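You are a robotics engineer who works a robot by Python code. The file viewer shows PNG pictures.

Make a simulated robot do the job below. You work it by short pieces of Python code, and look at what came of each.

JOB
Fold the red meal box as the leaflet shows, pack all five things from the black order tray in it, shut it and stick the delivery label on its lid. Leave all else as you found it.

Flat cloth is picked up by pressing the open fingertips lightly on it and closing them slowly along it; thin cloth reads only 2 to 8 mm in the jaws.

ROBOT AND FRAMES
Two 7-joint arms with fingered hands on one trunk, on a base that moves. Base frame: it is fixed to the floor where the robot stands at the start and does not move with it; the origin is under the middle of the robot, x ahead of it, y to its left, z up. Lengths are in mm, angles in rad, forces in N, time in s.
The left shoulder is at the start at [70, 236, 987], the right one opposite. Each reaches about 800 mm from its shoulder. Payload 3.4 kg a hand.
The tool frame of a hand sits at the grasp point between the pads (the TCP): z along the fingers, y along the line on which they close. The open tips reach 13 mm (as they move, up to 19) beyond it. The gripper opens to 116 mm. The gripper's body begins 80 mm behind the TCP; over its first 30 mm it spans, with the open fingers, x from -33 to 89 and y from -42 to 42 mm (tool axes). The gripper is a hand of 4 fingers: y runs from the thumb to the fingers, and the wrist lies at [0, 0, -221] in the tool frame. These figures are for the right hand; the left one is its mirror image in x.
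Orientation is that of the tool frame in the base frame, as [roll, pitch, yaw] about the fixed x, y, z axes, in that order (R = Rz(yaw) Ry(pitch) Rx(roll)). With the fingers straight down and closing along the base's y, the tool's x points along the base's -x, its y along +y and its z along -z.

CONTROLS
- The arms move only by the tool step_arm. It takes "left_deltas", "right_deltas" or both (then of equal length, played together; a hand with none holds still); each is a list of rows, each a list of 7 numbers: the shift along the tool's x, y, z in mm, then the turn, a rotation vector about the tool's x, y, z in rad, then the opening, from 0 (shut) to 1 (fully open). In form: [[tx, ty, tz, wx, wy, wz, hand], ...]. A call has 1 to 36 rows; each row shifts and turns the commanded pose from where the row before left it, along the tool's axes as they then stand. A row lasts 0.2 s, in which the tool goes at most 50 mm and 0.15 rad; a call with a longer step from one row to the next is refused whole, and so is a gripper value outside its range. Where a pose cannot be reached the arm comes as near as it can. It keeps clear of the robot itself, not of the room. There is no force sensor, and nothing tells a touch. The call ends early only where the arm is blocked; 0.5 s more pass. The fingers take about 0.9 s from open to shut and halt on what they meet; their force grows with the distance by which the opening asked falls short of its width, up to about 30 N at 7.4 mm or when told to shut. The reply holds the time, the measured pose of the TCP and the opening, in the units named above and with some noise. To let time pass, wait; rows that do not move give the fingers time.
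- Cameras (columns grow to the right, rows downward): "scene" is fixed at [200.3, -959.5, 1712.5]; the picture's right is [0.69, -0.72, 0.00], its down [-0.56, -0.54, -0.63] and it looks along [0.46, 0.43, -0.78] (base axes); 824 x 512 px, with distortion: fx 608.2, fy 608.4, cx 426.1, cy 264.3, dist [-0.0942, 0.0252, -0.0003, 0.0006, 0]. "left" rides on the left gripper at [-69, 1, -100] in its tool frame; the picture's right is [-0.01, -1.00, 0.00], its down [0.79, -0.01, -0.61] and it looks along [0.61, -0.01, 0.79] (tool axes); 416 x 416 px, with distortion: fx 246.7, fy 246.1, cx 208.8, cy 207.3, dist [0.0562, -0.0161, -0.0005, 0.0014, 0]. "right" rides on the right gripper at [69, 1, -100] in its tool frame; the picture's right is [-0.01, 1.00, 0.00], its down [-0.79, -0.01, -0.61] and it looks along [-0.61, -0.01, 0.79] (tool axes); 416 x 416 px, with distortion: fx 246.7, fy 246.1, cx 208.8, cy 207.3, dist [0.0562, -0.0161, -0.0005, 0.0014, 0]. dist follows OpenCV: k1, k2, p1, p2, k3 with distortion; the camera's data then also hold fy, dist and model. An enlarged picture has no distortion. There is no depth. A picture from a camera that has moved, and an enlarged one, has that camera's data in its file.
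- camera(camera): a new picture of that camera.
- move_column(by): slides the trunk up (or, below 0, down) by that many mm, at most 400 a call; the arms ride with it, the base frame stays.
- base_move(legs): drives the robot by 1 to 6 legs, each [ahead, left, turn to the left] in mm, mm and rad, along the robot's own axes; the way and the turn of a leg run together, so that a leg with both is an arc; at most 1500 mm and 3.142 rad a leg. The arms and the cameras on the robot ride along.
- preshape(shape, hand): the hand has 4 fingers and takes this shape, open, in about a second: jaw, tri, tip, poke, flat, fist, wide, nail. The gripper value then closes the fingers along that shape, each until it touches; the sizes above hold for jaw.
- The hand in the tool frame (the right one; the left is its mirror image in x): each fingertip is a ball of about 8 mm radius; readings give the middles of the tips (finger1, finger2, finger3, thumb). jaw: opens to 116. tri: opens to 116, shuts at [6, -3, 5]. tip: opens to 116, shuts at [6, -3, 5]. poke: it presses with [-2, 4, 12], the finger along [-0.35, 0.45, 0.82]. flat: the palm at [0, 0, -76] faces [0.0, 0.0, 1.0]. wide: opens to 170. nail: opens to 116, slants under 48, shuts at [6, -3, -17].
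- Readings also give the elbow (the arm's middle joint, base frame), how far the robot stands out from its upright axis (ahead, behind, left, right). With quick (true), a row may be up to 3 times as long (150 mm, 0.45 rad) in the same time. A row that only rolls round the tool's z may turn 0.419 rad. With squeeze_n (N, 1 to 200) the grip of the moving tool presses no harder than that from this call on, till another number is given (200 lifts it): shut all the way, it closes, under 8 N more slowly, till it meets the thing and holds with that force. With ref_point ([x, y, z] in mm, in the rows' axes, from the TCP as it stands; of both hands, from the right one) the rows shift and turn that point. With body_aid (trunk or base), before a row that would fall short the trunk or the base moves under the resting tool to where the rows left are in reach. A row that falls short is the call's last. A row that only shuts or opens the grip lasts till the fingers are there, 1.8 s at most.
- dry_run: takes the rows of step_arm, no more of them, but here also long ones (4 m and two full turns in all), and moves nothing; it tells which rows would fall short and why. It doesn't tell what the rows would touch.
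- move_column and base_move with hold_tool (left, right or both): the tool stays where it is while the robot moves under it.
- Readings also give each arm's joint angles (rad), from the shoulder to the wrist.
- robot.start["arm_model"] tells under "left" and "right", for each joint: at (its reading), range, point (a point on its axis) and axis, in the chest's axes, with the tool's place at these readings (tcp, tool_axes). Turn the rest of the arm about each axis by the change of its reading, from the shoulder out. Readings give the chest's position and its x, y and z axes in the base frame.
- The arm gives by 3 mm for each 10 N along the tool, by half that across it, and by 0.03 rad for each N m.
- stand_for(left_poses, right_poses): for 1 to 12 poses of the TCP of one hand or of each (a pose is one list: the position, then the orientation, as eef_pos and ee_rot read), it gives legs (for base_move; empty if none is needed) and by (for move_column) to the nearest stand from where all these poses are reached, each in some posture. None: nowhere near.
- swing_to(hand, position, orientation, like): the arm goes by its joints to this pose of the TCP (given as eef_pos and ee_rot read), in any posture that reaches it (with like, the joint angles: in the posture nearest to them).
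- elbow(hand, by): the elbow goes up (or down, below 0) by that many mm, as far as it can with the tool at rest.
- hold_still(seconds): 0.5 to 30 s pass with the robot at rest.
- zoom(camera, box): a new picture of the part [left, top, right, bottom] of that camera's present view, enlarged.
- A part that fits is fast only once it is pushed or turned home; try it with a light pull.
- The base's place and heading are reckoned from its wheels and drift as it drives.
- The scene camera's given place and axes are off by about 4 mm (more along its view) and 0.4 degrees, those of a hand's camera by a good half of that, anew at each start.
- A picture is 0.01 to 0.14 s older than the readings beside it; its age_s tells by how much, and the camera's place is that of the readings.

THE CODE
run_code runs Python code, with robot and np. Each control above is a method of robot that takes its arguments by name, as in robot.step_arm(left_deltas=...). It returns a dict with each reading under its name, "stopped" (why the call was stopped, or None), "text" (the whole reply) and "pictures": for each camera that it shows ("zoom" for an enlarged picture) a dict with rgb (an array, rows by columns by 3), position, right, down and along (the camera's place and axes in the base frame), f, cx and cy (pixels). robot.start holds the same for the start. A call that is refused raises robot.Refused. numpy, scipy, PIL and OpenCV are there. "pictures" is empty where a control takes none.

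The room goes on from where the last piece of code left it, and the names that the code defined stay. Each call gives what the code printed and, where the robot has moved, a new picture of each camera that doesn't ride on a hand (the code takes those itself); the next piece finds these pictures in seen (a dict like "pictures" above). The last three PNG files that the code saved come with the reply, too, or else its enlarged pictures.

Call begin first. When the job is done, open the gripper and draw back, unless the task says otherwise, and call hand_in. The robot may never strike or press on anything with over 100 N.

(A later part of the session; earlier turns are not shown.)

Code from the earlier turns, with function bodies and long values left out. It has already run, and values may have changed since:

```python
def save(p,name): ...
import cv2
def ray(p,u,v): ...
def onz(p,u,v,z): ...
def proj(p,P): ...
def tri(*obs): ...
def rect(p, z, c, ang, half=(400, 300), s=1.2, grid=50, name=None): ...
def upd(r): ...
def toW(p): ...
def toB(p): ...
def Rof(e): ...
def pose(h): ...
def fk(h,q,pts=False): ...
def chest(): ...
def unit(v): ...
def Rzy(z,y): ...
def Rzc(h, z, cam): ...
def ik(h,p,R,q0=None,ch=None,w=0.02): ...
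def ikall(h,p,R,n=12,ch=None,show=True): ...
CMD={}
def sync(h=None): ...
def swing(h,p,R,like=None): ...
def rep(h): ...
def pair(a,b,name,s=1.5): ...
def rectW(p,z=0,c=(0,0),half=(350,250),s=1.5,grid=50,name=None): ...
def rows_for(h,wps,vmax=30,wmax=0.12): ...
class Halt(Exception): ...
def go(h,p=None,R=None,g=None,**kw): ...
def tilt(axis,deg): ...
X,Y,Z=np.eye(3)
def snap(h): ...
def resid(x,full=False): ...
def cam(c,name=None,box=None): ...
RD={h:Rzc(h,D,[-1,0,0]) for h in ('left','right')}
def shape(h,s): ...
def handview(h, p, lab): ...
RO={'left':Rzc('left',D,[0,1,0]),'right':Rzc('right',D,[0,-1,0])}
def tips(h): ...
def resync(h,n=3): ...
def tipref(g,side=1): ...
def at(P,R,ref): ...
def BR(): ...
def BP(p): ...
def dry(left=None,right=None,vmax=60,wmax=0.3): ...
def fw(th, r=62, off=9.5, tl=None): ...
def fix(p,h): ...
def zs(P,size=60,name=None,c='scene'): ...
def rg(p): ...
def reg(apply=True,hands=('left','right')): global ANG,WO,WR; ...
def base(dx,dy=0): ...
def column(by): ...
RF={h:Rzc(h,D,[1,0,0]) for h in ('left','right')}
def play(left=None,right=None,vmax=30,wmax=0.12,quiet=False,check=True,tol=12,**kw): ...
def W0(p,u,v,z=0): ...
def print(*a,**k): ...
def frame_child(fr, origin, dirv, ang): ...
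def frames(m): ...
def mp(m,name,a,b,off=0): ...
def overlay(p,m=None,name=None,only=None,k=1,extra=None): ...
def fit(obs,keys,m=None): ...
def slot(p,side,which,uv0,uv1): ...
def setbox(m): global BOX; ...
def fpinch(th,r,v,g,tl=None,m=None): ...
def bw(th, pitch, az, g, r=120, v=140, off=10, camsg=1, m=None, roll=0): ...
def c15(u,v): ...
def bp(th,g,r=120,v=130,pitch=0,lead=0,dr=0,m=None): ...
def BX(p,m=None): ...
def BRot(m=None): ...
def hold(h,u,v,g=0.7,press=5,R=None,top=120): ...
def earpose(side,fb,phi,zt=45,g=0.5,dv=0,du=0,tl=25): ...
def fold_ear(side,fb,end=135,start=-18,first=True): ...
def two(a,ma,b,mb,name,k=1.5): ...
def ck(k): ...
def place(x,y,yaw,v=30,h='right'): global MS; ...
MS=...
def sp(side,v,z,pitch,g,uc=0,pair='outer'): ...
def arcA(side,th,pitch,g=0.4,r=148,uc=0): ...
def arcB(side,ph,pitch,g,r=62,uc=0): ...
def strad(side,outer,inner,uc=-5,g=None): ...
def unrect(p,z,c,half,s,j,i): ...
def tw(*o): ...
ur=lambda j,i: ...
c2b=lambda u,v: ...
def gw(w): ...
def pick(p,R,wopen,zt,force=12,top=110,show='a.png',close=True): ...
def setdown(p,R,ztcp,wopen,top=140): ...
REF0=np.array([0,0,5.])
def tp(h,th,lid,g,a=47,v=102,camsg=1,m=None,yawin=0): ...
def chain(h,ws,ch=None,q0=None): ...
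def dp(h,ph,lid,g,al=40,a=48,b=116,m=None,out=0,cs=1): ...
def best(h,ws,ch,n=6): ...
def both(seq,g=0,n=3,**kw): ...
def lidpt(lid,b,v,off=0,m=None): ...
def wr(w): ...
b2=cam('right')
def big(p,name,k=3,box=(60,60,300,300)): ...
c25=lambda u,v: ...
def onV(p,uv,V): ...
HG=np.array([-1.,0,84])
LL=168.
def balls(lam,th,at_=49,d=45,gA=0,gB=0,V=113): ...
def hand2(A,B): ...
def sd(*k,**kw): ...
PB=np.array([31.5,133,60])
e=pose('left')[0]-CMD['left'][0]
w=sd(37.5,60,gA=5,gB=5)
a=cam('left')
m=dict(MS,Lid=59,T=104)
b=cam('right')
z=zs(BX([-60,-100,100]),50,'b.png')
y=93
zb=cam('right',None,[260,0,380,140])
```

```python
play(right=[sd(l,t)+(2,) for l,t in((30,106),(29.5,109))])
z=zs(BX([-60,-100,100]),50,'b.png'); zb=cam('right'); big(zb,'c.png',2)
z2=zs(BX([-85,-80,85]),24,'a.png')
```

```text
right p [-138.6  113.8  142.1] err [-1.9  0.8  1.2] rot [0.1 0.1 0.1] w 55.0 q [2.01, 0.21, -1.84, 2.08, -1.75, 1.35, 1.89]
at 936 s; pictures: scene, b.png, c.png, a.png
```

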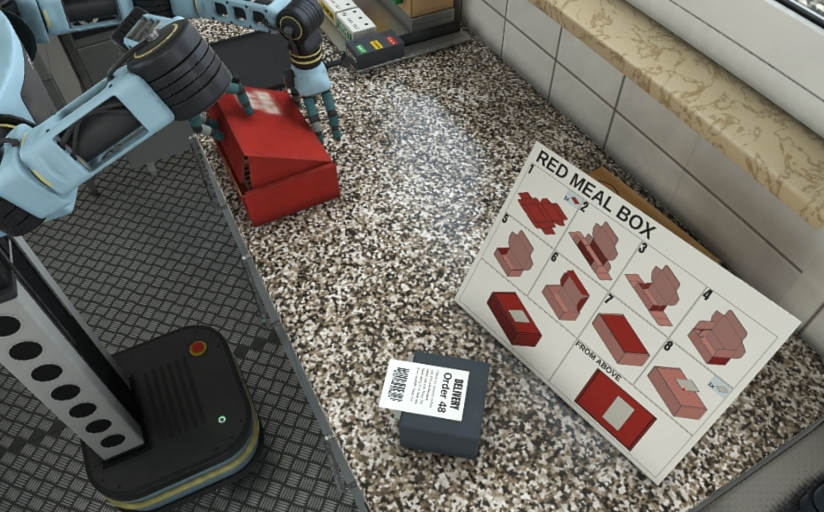

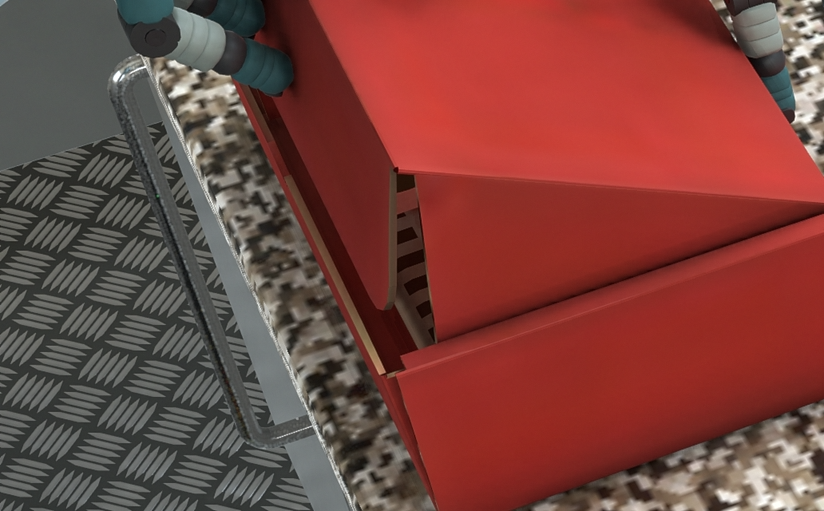

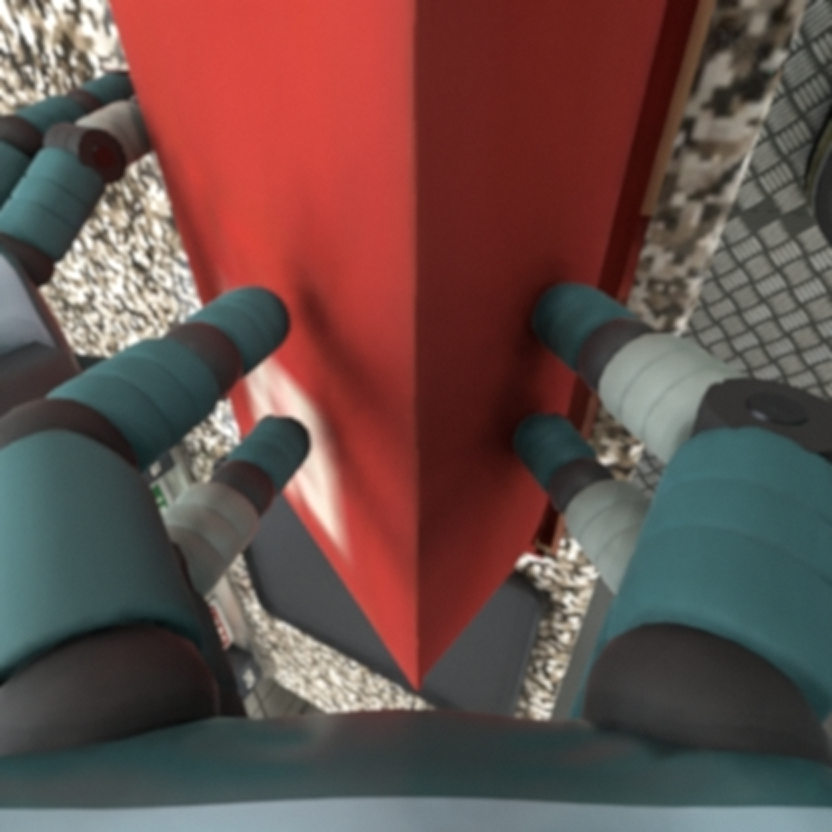

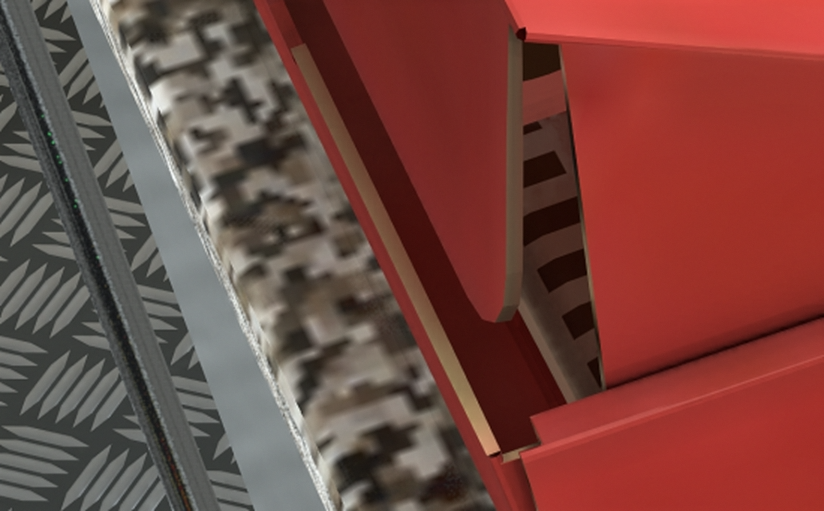

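```python
play(right=[sd(l,t,at_=a_)+(2,) for l,t,a_ in((27,109,49),(24,109,48),(21,107,46),(18.5,104,42))])
z=zs(BX([-60,-100,100]),50,'a.png')
A,B,_=balls(18.5,104,at_=42); 
A2=A+[-26,0,6]; 
play(right=[hand2(A2,B)+(5,)])
z=zs(BX([-60,-100,100]),50,'b.png'); zb=cam('right'); big(zb,'c.png',2)
```

```text
right p [-146.6  114.3  119.2] err [-0.2  1.3  1. ] rot [-0.1 -0.2 -0. ] w 53.1 q [1.99, 0.16, -1.9, 2.14, -1.88, 1.36, 2.03]
right p [-158.2  113.5  121.6] err [ 0.3  0.5 -0.1] rot [ 0.2 -0.3 -0.1] w 73.9 q [1.96, 0.22, -1.83, 2.07, -1.66, 1.33, 1.85]
at 940 s; pictures: scene, a.png, b.png, c.png
```

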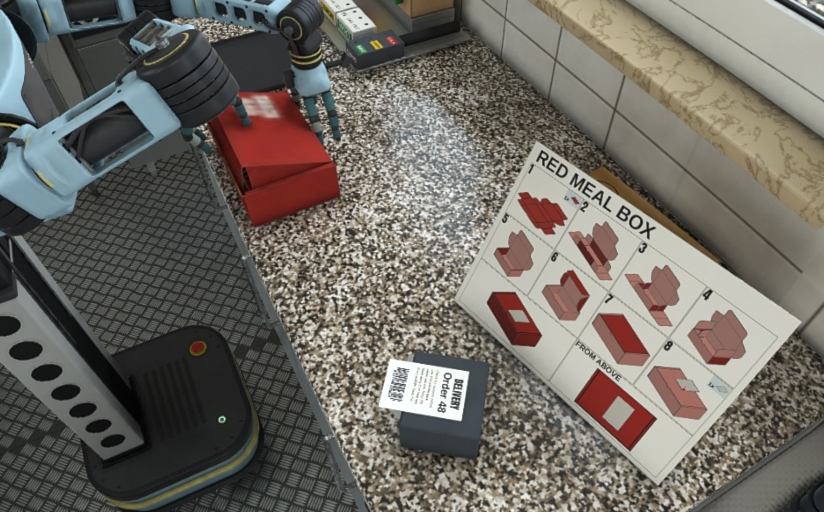

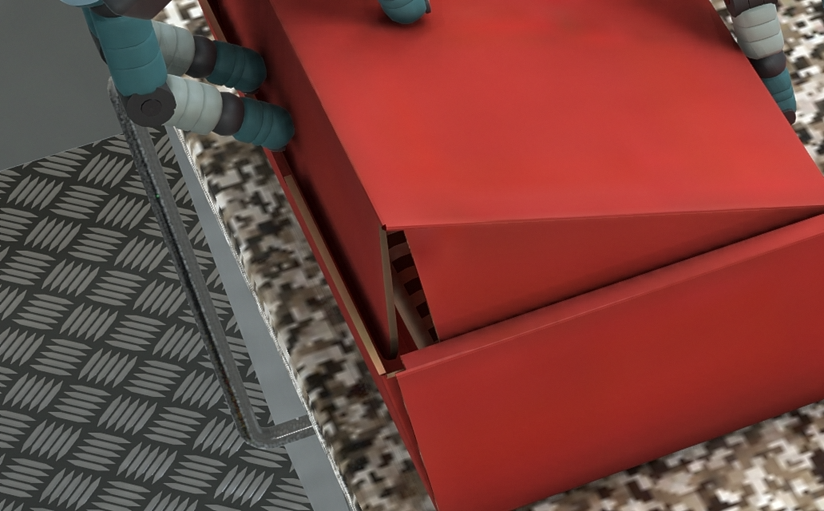

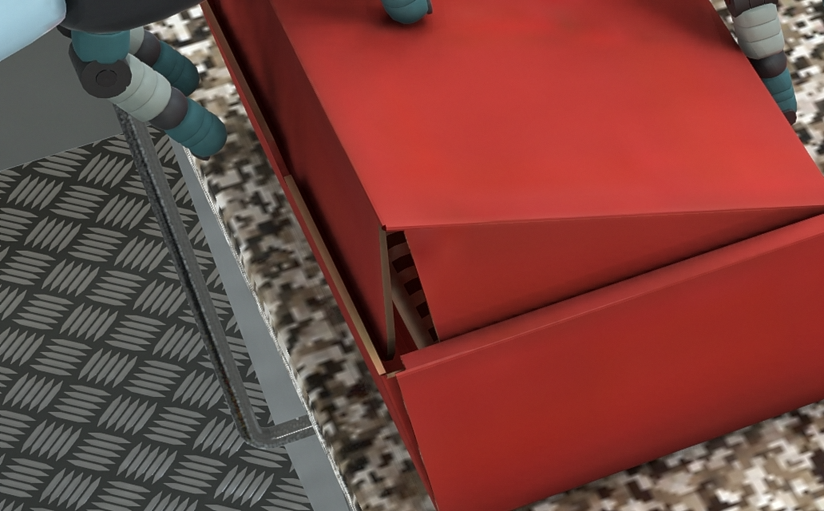

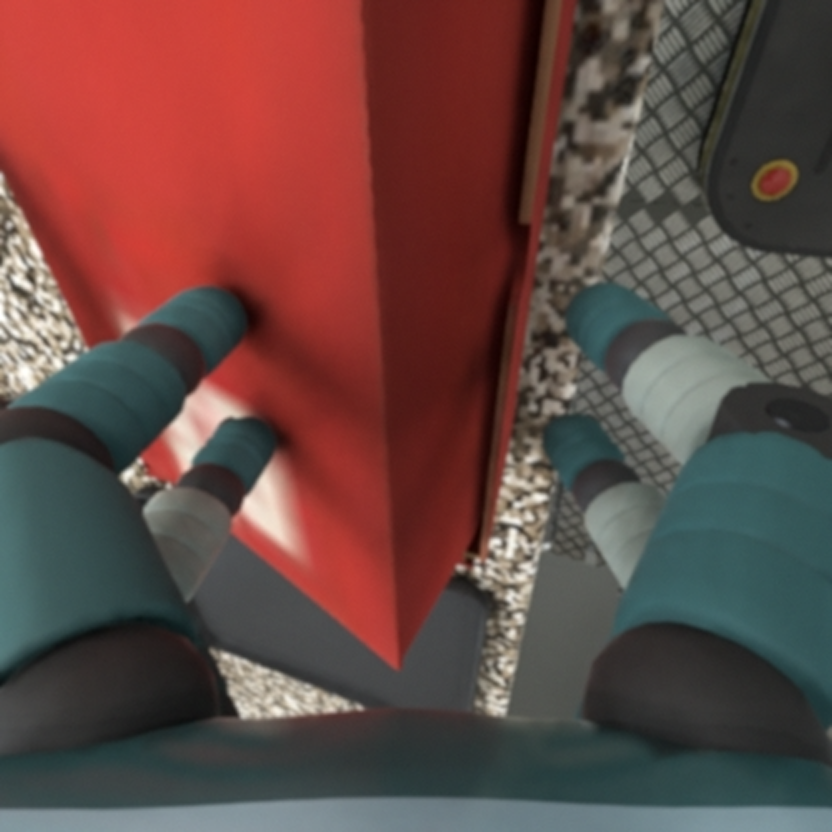

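```python
def pb(lam,d=42,gB=0,V=105):
    B=balls(lam,90,d=d,gB=gB,V=V)[1]; return hand2(B+96*np.array([-np.cos(0.2),0,-np.sin(0.2)]),B)
play(right=[pb(18,45,V=113)+(3,)]+[pb(l,45,V=113)+(2,) for l in(15,12,9,6,4)])
z=zs(BX([-60,-100,90]),50,'a.png'); zb=cam('right'); big(zb,'c.png',2)
```

```text
right p [-172.   114.6   98.1] err [-0.9  1.6  0.9] rot [ 0.  -0.4  0.1] w 78.1 q [1.88, 0.22, -1.84, 2.01, -1.59, 1.31, 1.77]
at 943 s; pictures: scene, a.png, c.png
```

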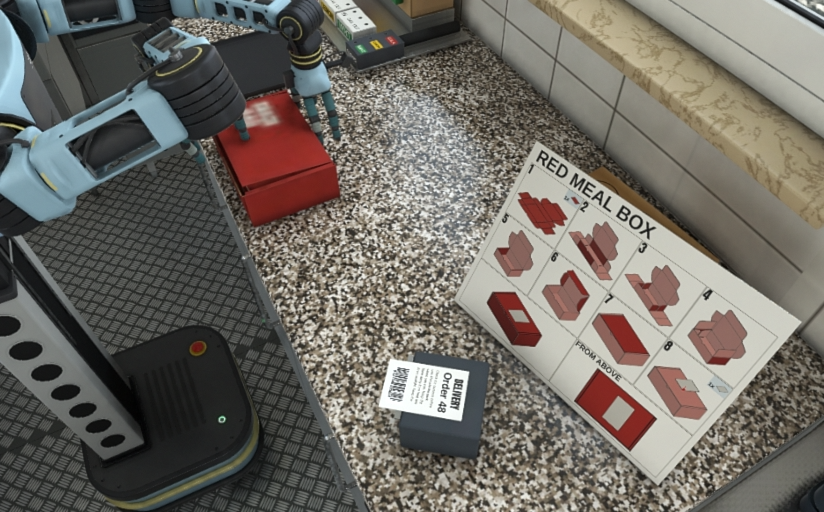

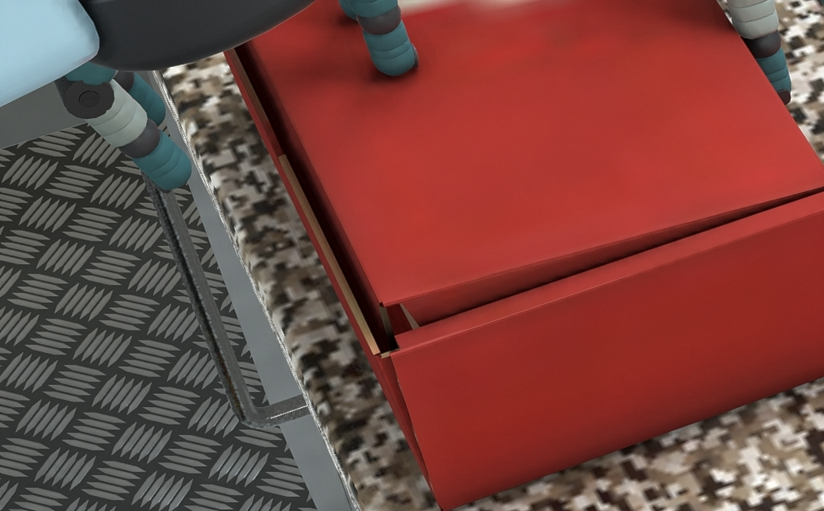

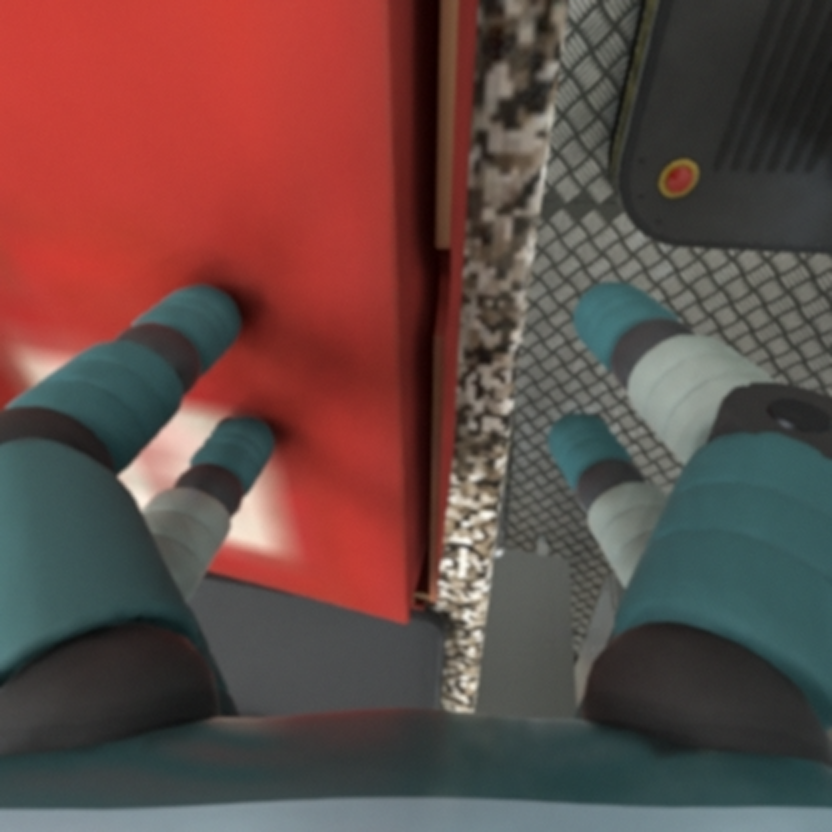

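```python
play(right=[pb(l,45,V=113)+(2,) for l in(2,0.5,-0.8)])
z=zs(BX([-60,-100,90]),50,'a.png')
play(right=[pb(l,45,V=113)+(2,) for l in(1,3,6,10,16)],quiet=True)
z=zs(BX([-60,-100,90]),50,'b.png')
upd(robot.hold_still(seconds=5))
z2=zs(BX([-60,-100,90]),50,'c.png')
```

```text
right p [-171.7  113.9   87.6] err [0.4 0.9 0.7] rot [ 0.  -0.4  0.1] w 79.2 q [1.86, 0.22, -1.86, 2.01, -1.61, 1.29, 1.78]
at 952 s; pictures: scene, a.png, b.png, c.png
```

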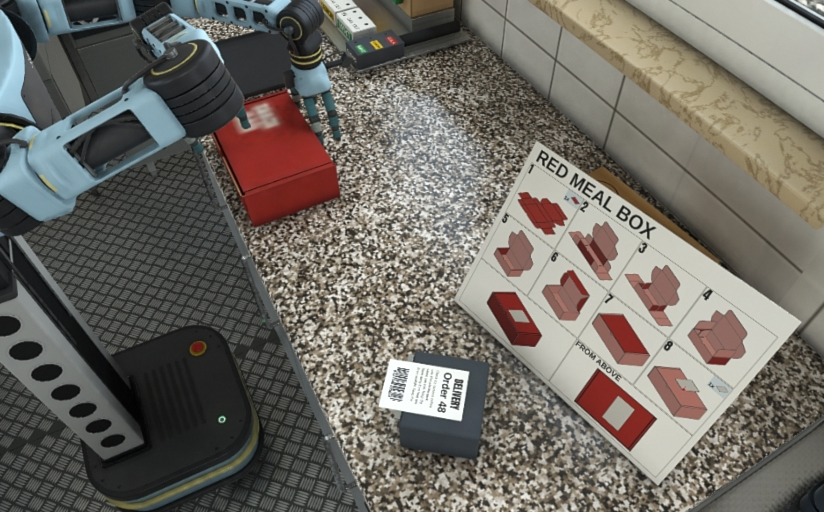

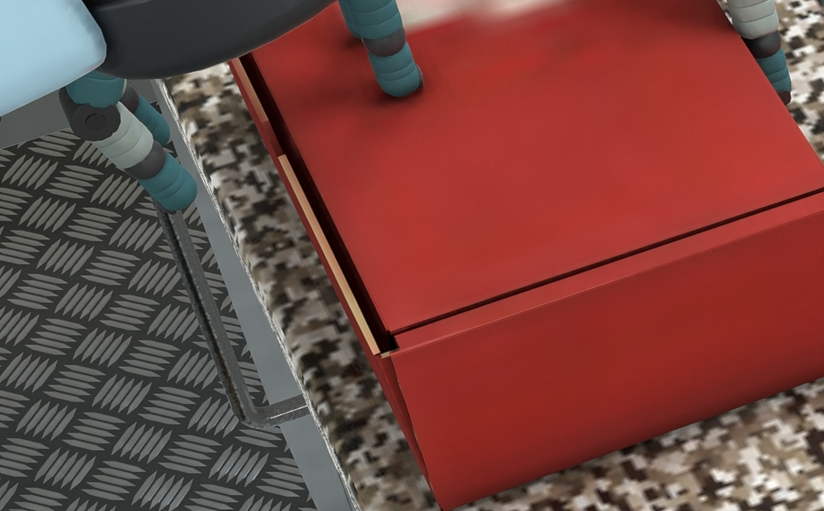

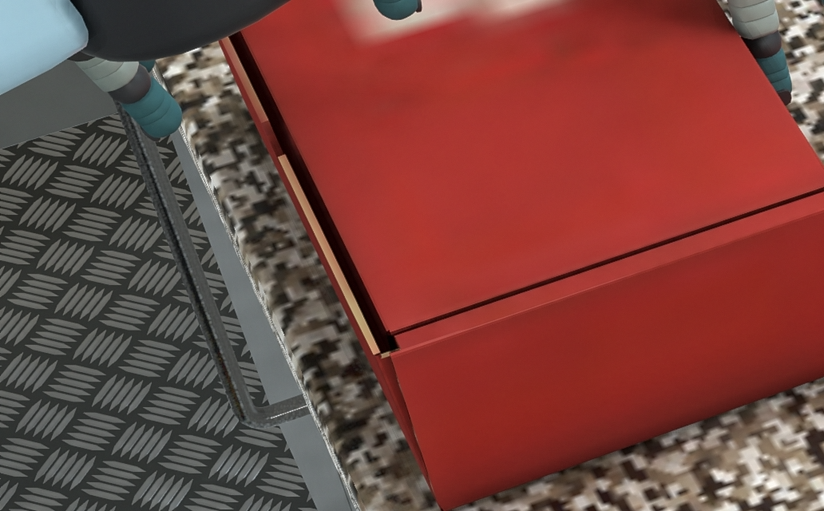

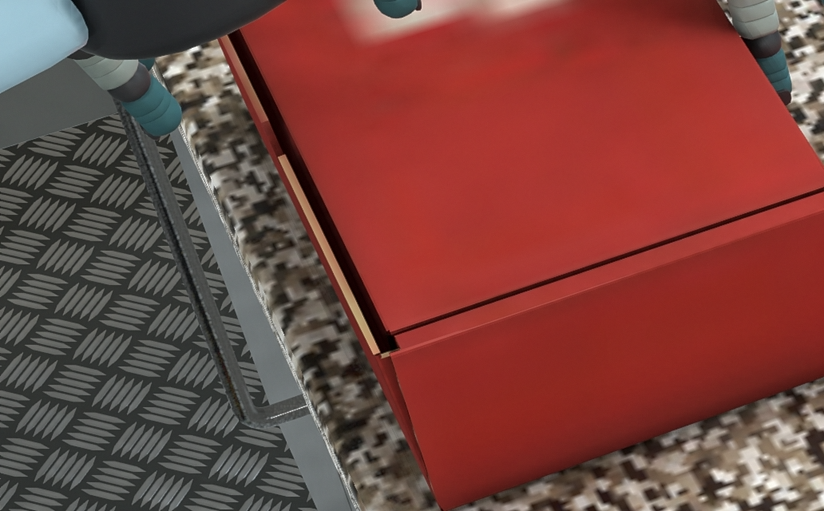

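```python
def pa(U,zz=74,V=133):
    A=np.array([U,V,zz]); return hand2(A,A+96*np.array([np.cos(0.38),0,np.sin(0.38)]))
play(right=[pa(-205,100),pa(-196)],vmax=8,quiet=True)
e=pose('right')[0]-CMD['right'][0]; print(e)
play(right=[pa(-186)],vmax=2.5); z=zs(BX([-60,-100,90]),50,'a.png')
play(right=[pa(-181)],vmax=1.5); z=zs(BX([-60,-100,90]),50,'b.png')
play(right=[pa(-198)],vmax=4); z=zs(BX([-60,-100,90]),50,'c.png')
```

```text
[-0.1  1.7 -0. ]
right p [-142.7  134.7   95.4] err [ 0.6  1.7 -1. ] rot [ 0.1 -0.1 -0. ] w 80.2 q [1.92, 0.12, -1.89, 1.98, -1.74, 1.28, 1.88]
right p [-138.6  135.3   97.6] err [-0.3  2.3  1.2] rot [ 0.1  0.1 -0.1] w 81.0 q [1.92, 0.12, -1.89, 1.96, -1.73, 1.28, 1.86]
right p [-155.5  132.9   97.1] err [-0.2 -0.1  0.7] rot [ 0.1 -0.1 -0.1] w 80.6 q [1.92, 0.12, -1.88, 2.01, -1.74, 1.3, 1.92]
at 959 s; pictures: scene, a.png, b.png, c.png
```

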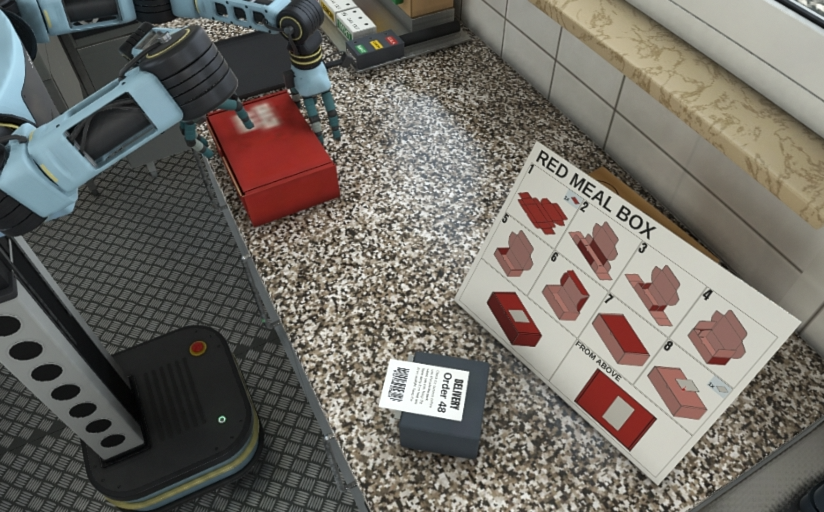

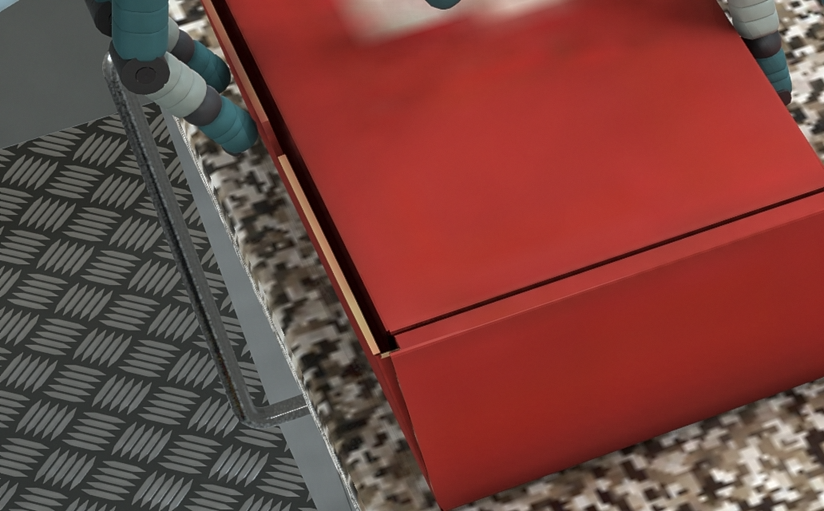

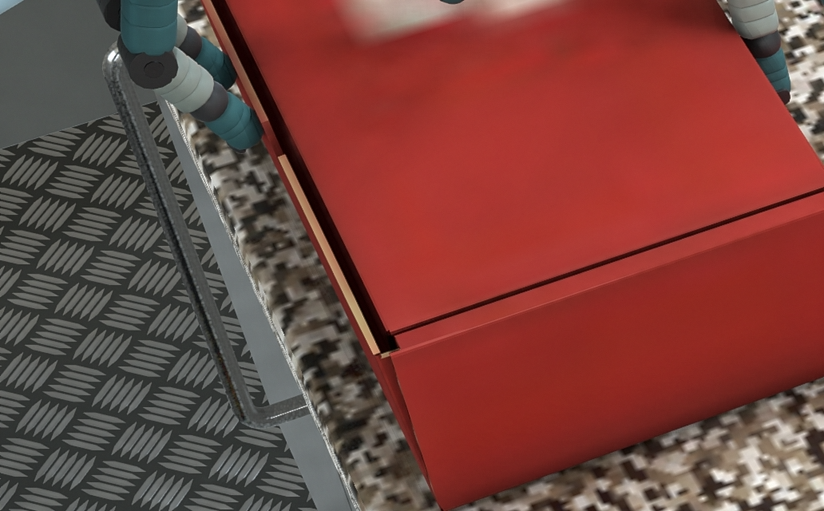

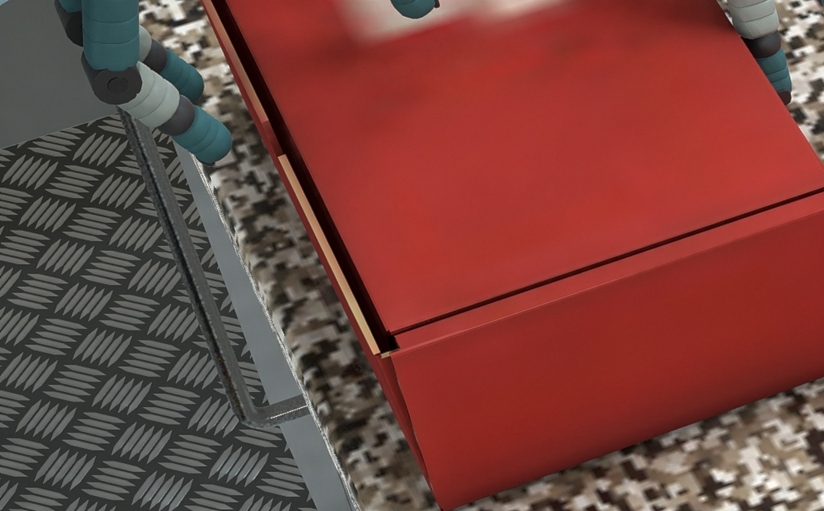

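```python
play(right=[pa(-183)],vmax=5,quiet=True)
play(right=[pa(-178.5)],vmax=1.5); z=zs(BX([-60,-100,90]),50,'a.png'); b1=cam('right')
play(right=[pa(-175.5)],vmax=1.5); z=zs(BX([-60,-100,90]),50,'b.png'); rep('left')
play(right=[pa(-198)],vmax=4); z=zs(BX([-60,-100,90]),50,'c.png')
```

```text
right p [-136.6  133.3   97.1] err [-0.9  0.3  0.7] rot [ 0.1  0.1 -0.1] w 80.9 q [1.91, 0.13, -1.89, 1.95, -1.74, 1.28, 1.85]
right p [-135.7  133.5   96.6] err [-3.   0.5  0.2] rot [0.1 0.3 0.1] w 80.6 q [1.91, 0.13, -1.89, 1.95, -1.74, 1.28, 1.84]
left p [ 29.5 133.1  61. ] err [ 1.   1.5 -0.7] rot [ 0.  -0.  -0.1] w 115.5 q [1.46, 0.18, -1.51, 1.04, -1.7, 1.55, -0.7]
right p [-154.6  134.3   97. ] err [0.6 1.3 0.6] rot [ 0.1 -0.2 -0.1] w 80.3 q [1.92, 0.12, -1.88, 2.01, -1.74, 1.3, 1.92]
at 963 s; pictures: scene, a.png, b.png, c.png
```

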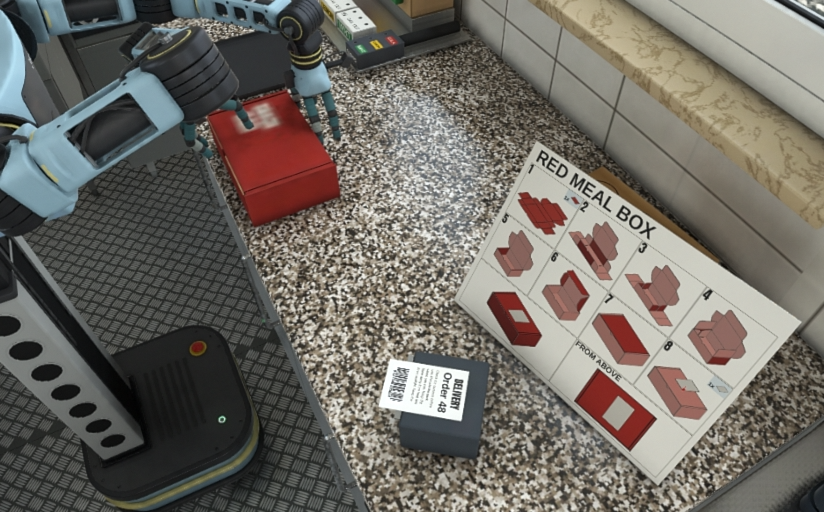

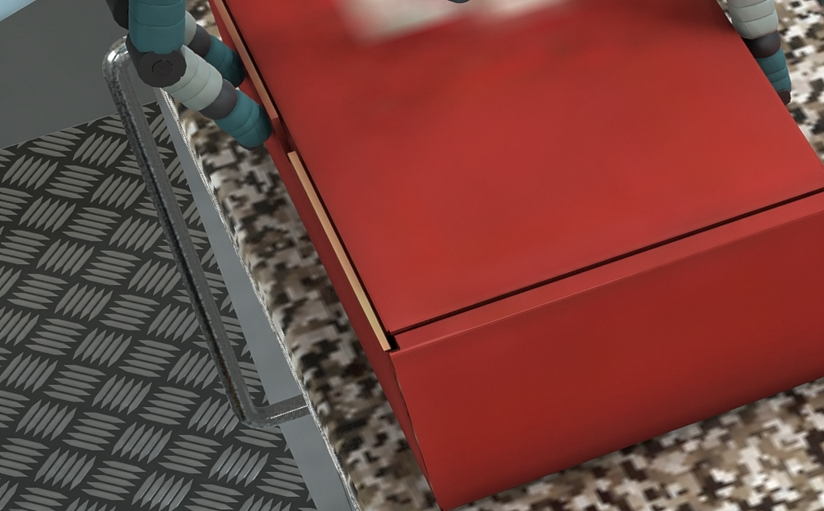

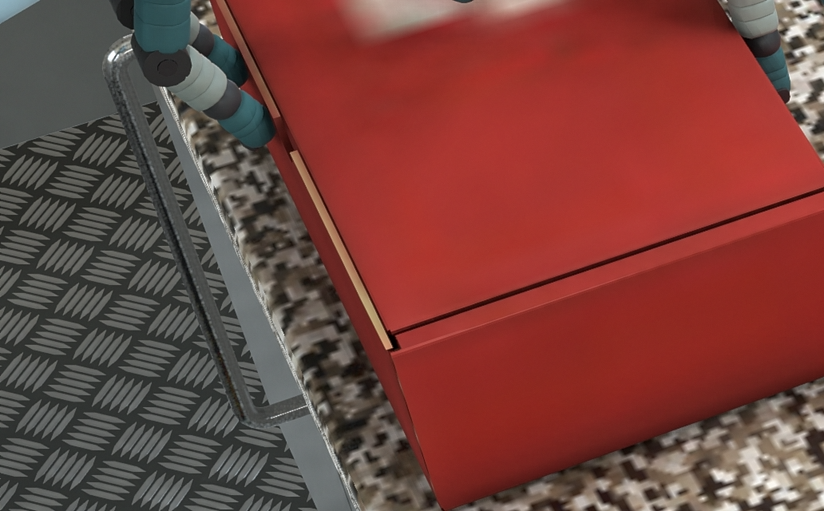

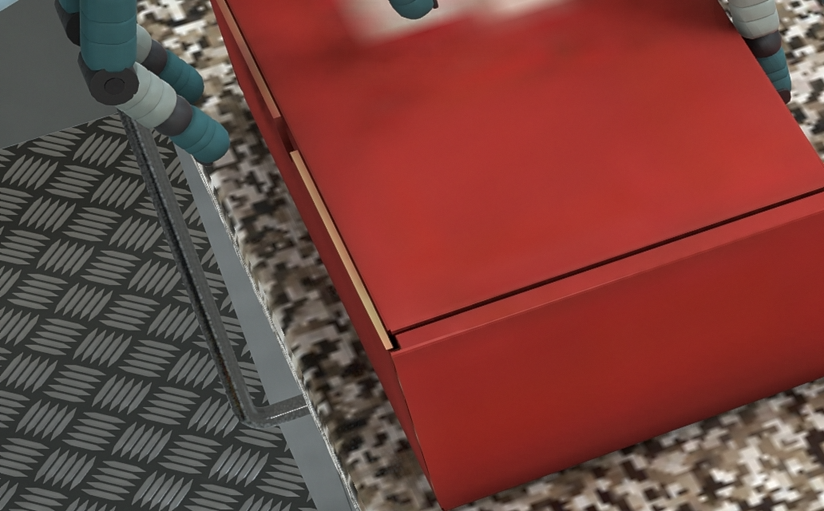

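```python
play(left=[(CMD['left'][0]+[8,0,0],),(CMD['left'][0]+[8,0,90],),((-40,330,220),tilt(Z,-45)@RO['left']),((-160,380,220),RO['left'])],right=[(CMD['right'][0]+[-5,0,70],),((-170,-150,220),RO['right'],1.0)],quiet=True)
z=cam('scene','a.png',[570,362,665,455]); print(z['rgb'].shape)
zl=cam('scene','b.png',[365,345,505,465]); zl0=zl
z3=cam('scene','c.png',[470,280,560,355])
```

```text
(511, 824, 3)
at 968 s; pictures: scene, a.png, b.png, c.png
```

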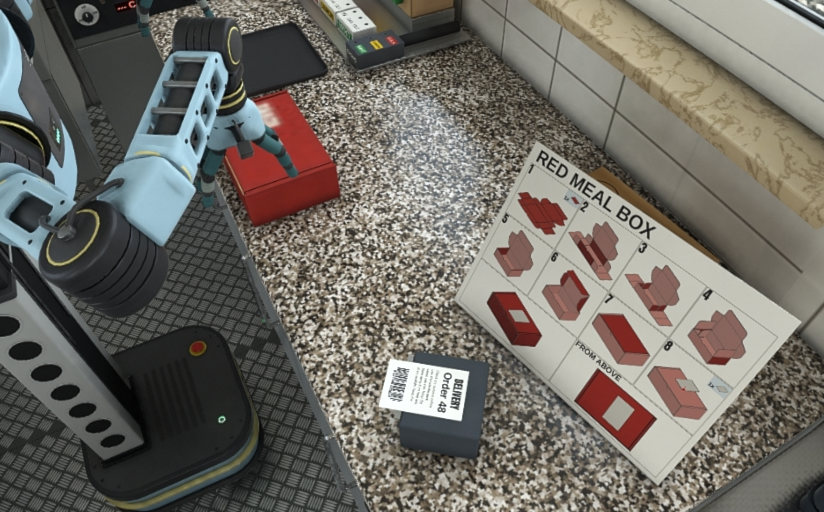

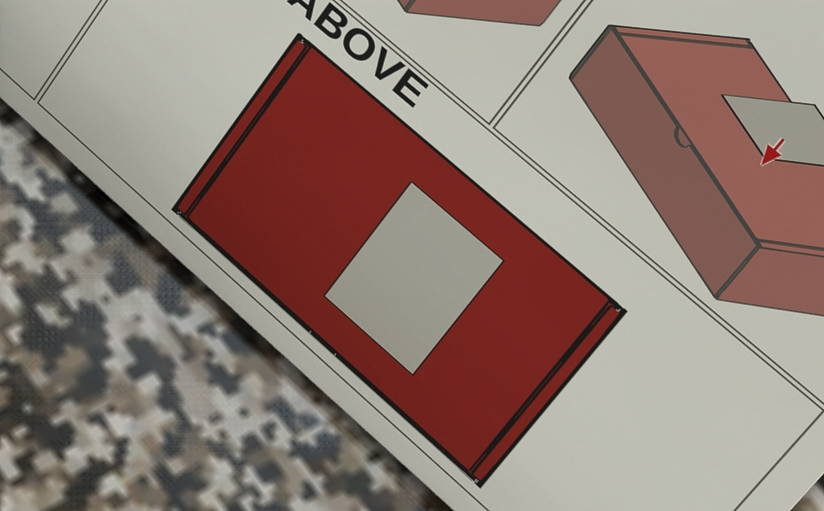

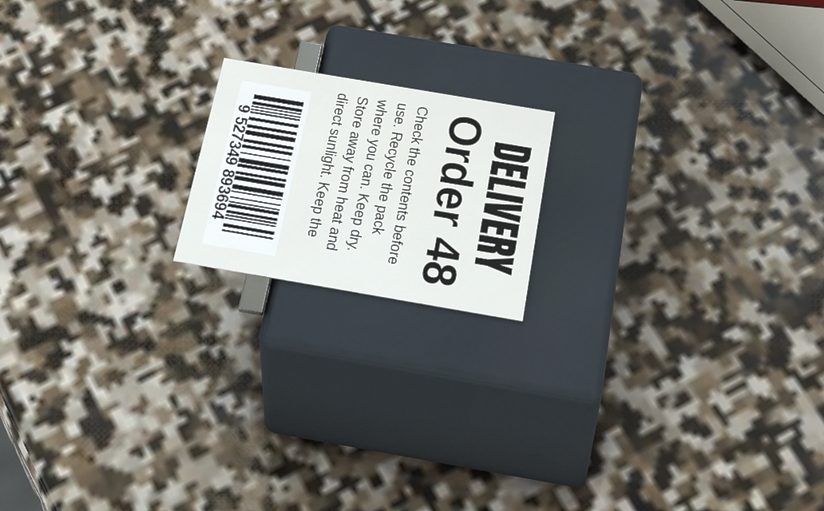

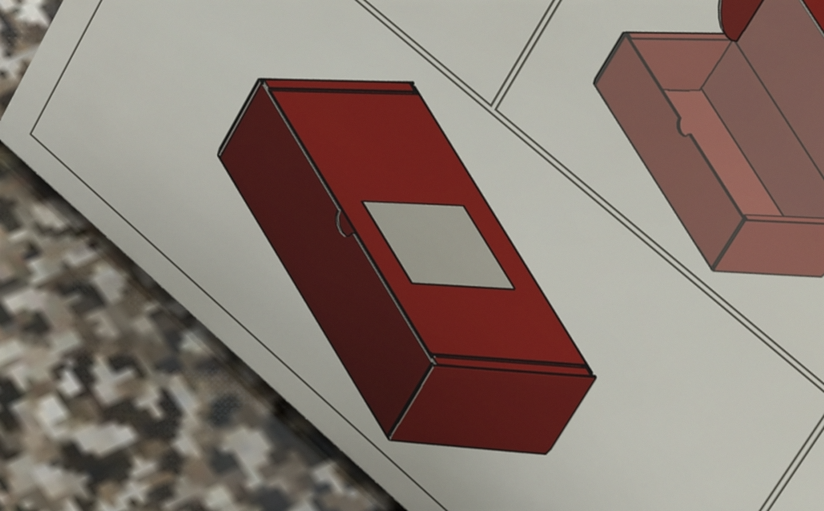

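```python
H=cv2.getPerspectiveTransform(np.float32([(299,33),(627,311),(480,488),(173,210)]),np.float32([(88.5,136),(88.5,-136),(-88.5,-136),(-88.5,136)]))
Lb=cv2.perspectiveTransform(np.float32([[(411,182),(503,261),(413,375),(325,296)]]),H)[0]; print(Lb,Lb.mean(0))
cs=[(224,58),(555,112),(523,321),(174,262)]
for zz in(50,70,90): print(zz,[np.round(toW(onz(zl0,u,v,toB([0,0,zz])[2]))[:2]).tolist() for u,v in cs])
play(right=[((-150,-330,230),tilt(Z,40)@RO['right']),((-120,-470,200),tilt(Z,60)@RO['right'],1.0)],quiet=True); resync('right',2)
b1=cam('right'); big(b1,'a.png',2.5); rep('right')
```

```text
[[ 56.7  18.2]
 [ 56.6 -58.4]
 [-57.1 -58.6]
 [-56.9  17.9]] [ -0.2 -20.2]
50 [[-82.0, -441.0], [11.0, -516.0], [-39.0, -578.0], [-132.0, -504.0]]
70 [[-86.0, -452.0], [4.0, -525.0], [-44.0, -585.0], [-135.0, -513.0]]
90 [[-91.0, -463.0], [-2.0, -533.0], [-50.0, -592.0], [-138.0, -522.0]]
right p [-120.6 -468.9  198.1] err [0. 0. 0.] rot [-0. -0.  0.] w 116.1 q [1.87, 1.45, -1.62, 1.37, -1.58, 1.82, -1.14]
at 972 s; pictures: scene, a.png
```

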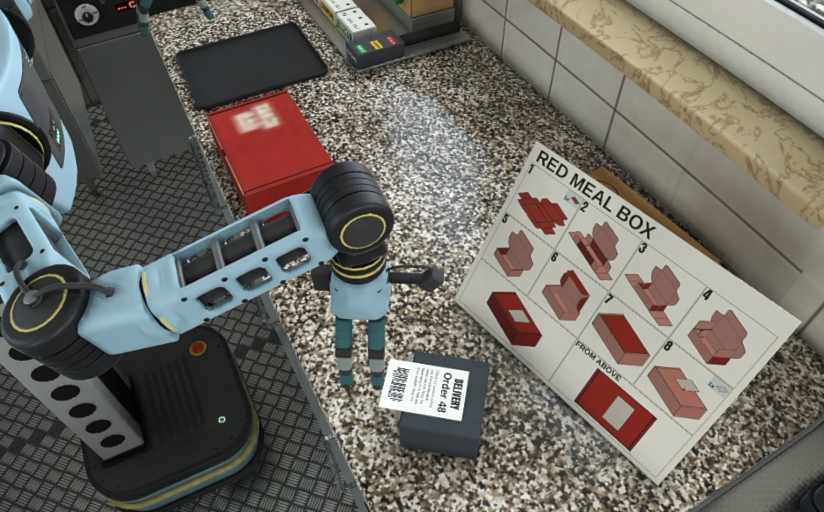

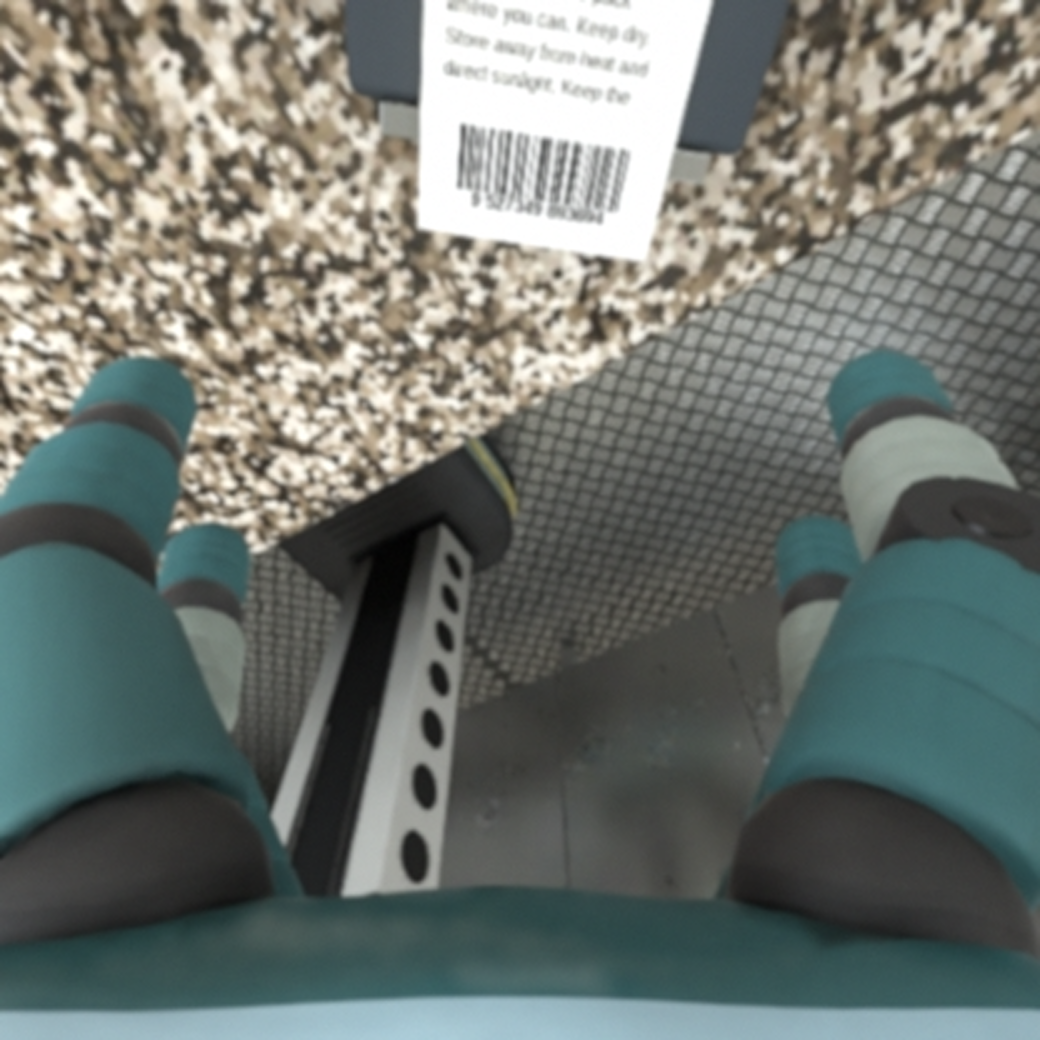

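```python
print(tw((b1,*c25(419,228)),(zl0,224,58)),tw((b1,*c25(645,261)),(zl0,174,262)))
play(right=[((-130,-460,190),tilt(Z,-90-38)@tilt(Z,90)@RD['right'],1.0)],quiet=True); resync('right',2)
b2=cam('right'); big(b2,'a.png',2.5); rep('right')
```

```text
(array([ -86.5, -451.4,   69.9]), [0.5, 0.5]) (array([-135.2, -512.7,   71. ]), [0.5, 0.5])
Traceback (most recent call last):
  File "code168", line 2, in <module>
    play(right=[((-130,-460,190),tilt(Z,-90-38)@tilt(Z,90)@RD['right'],1.0)],quiet=True); resync('right',2)
    ~~~~^^^^^^^^^^^^^^^^^^^^^^^^^^^^^^^^^^^^^^^^^^^^^^^^^^^^^^^^^^^^^^^^^^^^^^^^^^^^^^^^
  File "code37", line 13, in play
    if 'short' in t: raise Halt('dry (chunk %d): '%i+t[:600])
                     ^^^^^^^^^^^^^^^^^^^^^^^^^^^^^^^^^^^^^^^^
Halt: dry (chunk 0): right hand would fall short: row 17, 18, 19, 20, 21, 22, 23, 24, 25, 26 (row 17: joint 7 at its end (1 is at the shoulder); short by 2.0 mm and 0.07 rad; another posture of the arm reaches the last pose; with body_aid the robot looks for a place from which the rows are in reach)
right fingertips at the last pose, as now bent (base frame): [[481.0, -562.0, 1063.0], [503.0, -593.0, 1063.0], [394.0, -669.0, 1064.0], [373.0, -638.0, 1064.0]]
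at 972 s; pictures: scene
```

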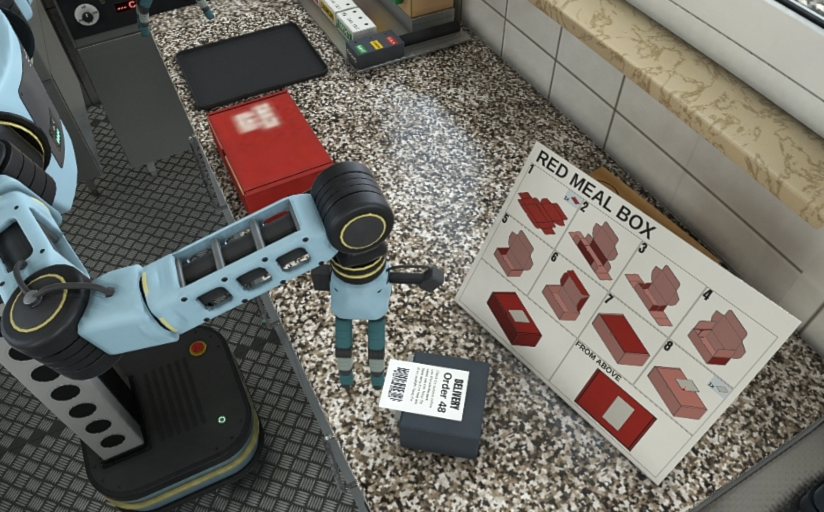

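```python
LA=np.radians(-38.7); lu=np.array([np.cos(LA),np.sin(LA),0]); lv=np.array([-np.sin(LA),np.cos(LA),0]); LF=np.array([-110.9,-482,70.5])
def lpose(P,az,pitch,cs=-1,g=0):
    u=tilt(Z,az)@X; v=tilt(Z,az)@Y
    R=Rzc('right',u*np.cos(np.radians(pitch))-Z*np.sin(np.radians(pitch)),cs*v); return (at(P,R,REF0),R,g)
c0,CR=chest()
for cs in(-1,1):
  for du in (0,-80):
    ws=[lpose(LF-50*lu,-38.7,0,cs),lpose(LF+11*lu,-38.7,0,cs),lpose(LF-20*lu+[0,0,70],-38.7,20,cs),lpose(np.array([-120,-200,170]),-15,22,cs),lpose(BX([-40,-20,125]),0,22,cs),lpose(BX([-90,-20,105]),0,22,cs)]
    s=best('right',ws,(c0+[du,0,0],CR)); print(cs,du,round(s[0],2))
    for i in sorted(s[1]):
        q,m_,el=s[1][i]; print('  ',i,np.round(q,2).tolist(),round(m_,2),np.round(el))
```

```text
-1 0 -9
Traceback (most recent call last):
  File "code169", line 10, in <module>
    for i in sorted(s[1]):
             ~~~~~~^^^^^^
TypeError: 'NoneType' object is not iterable
at 972 s; pictures: none, as the robot has not moved
```

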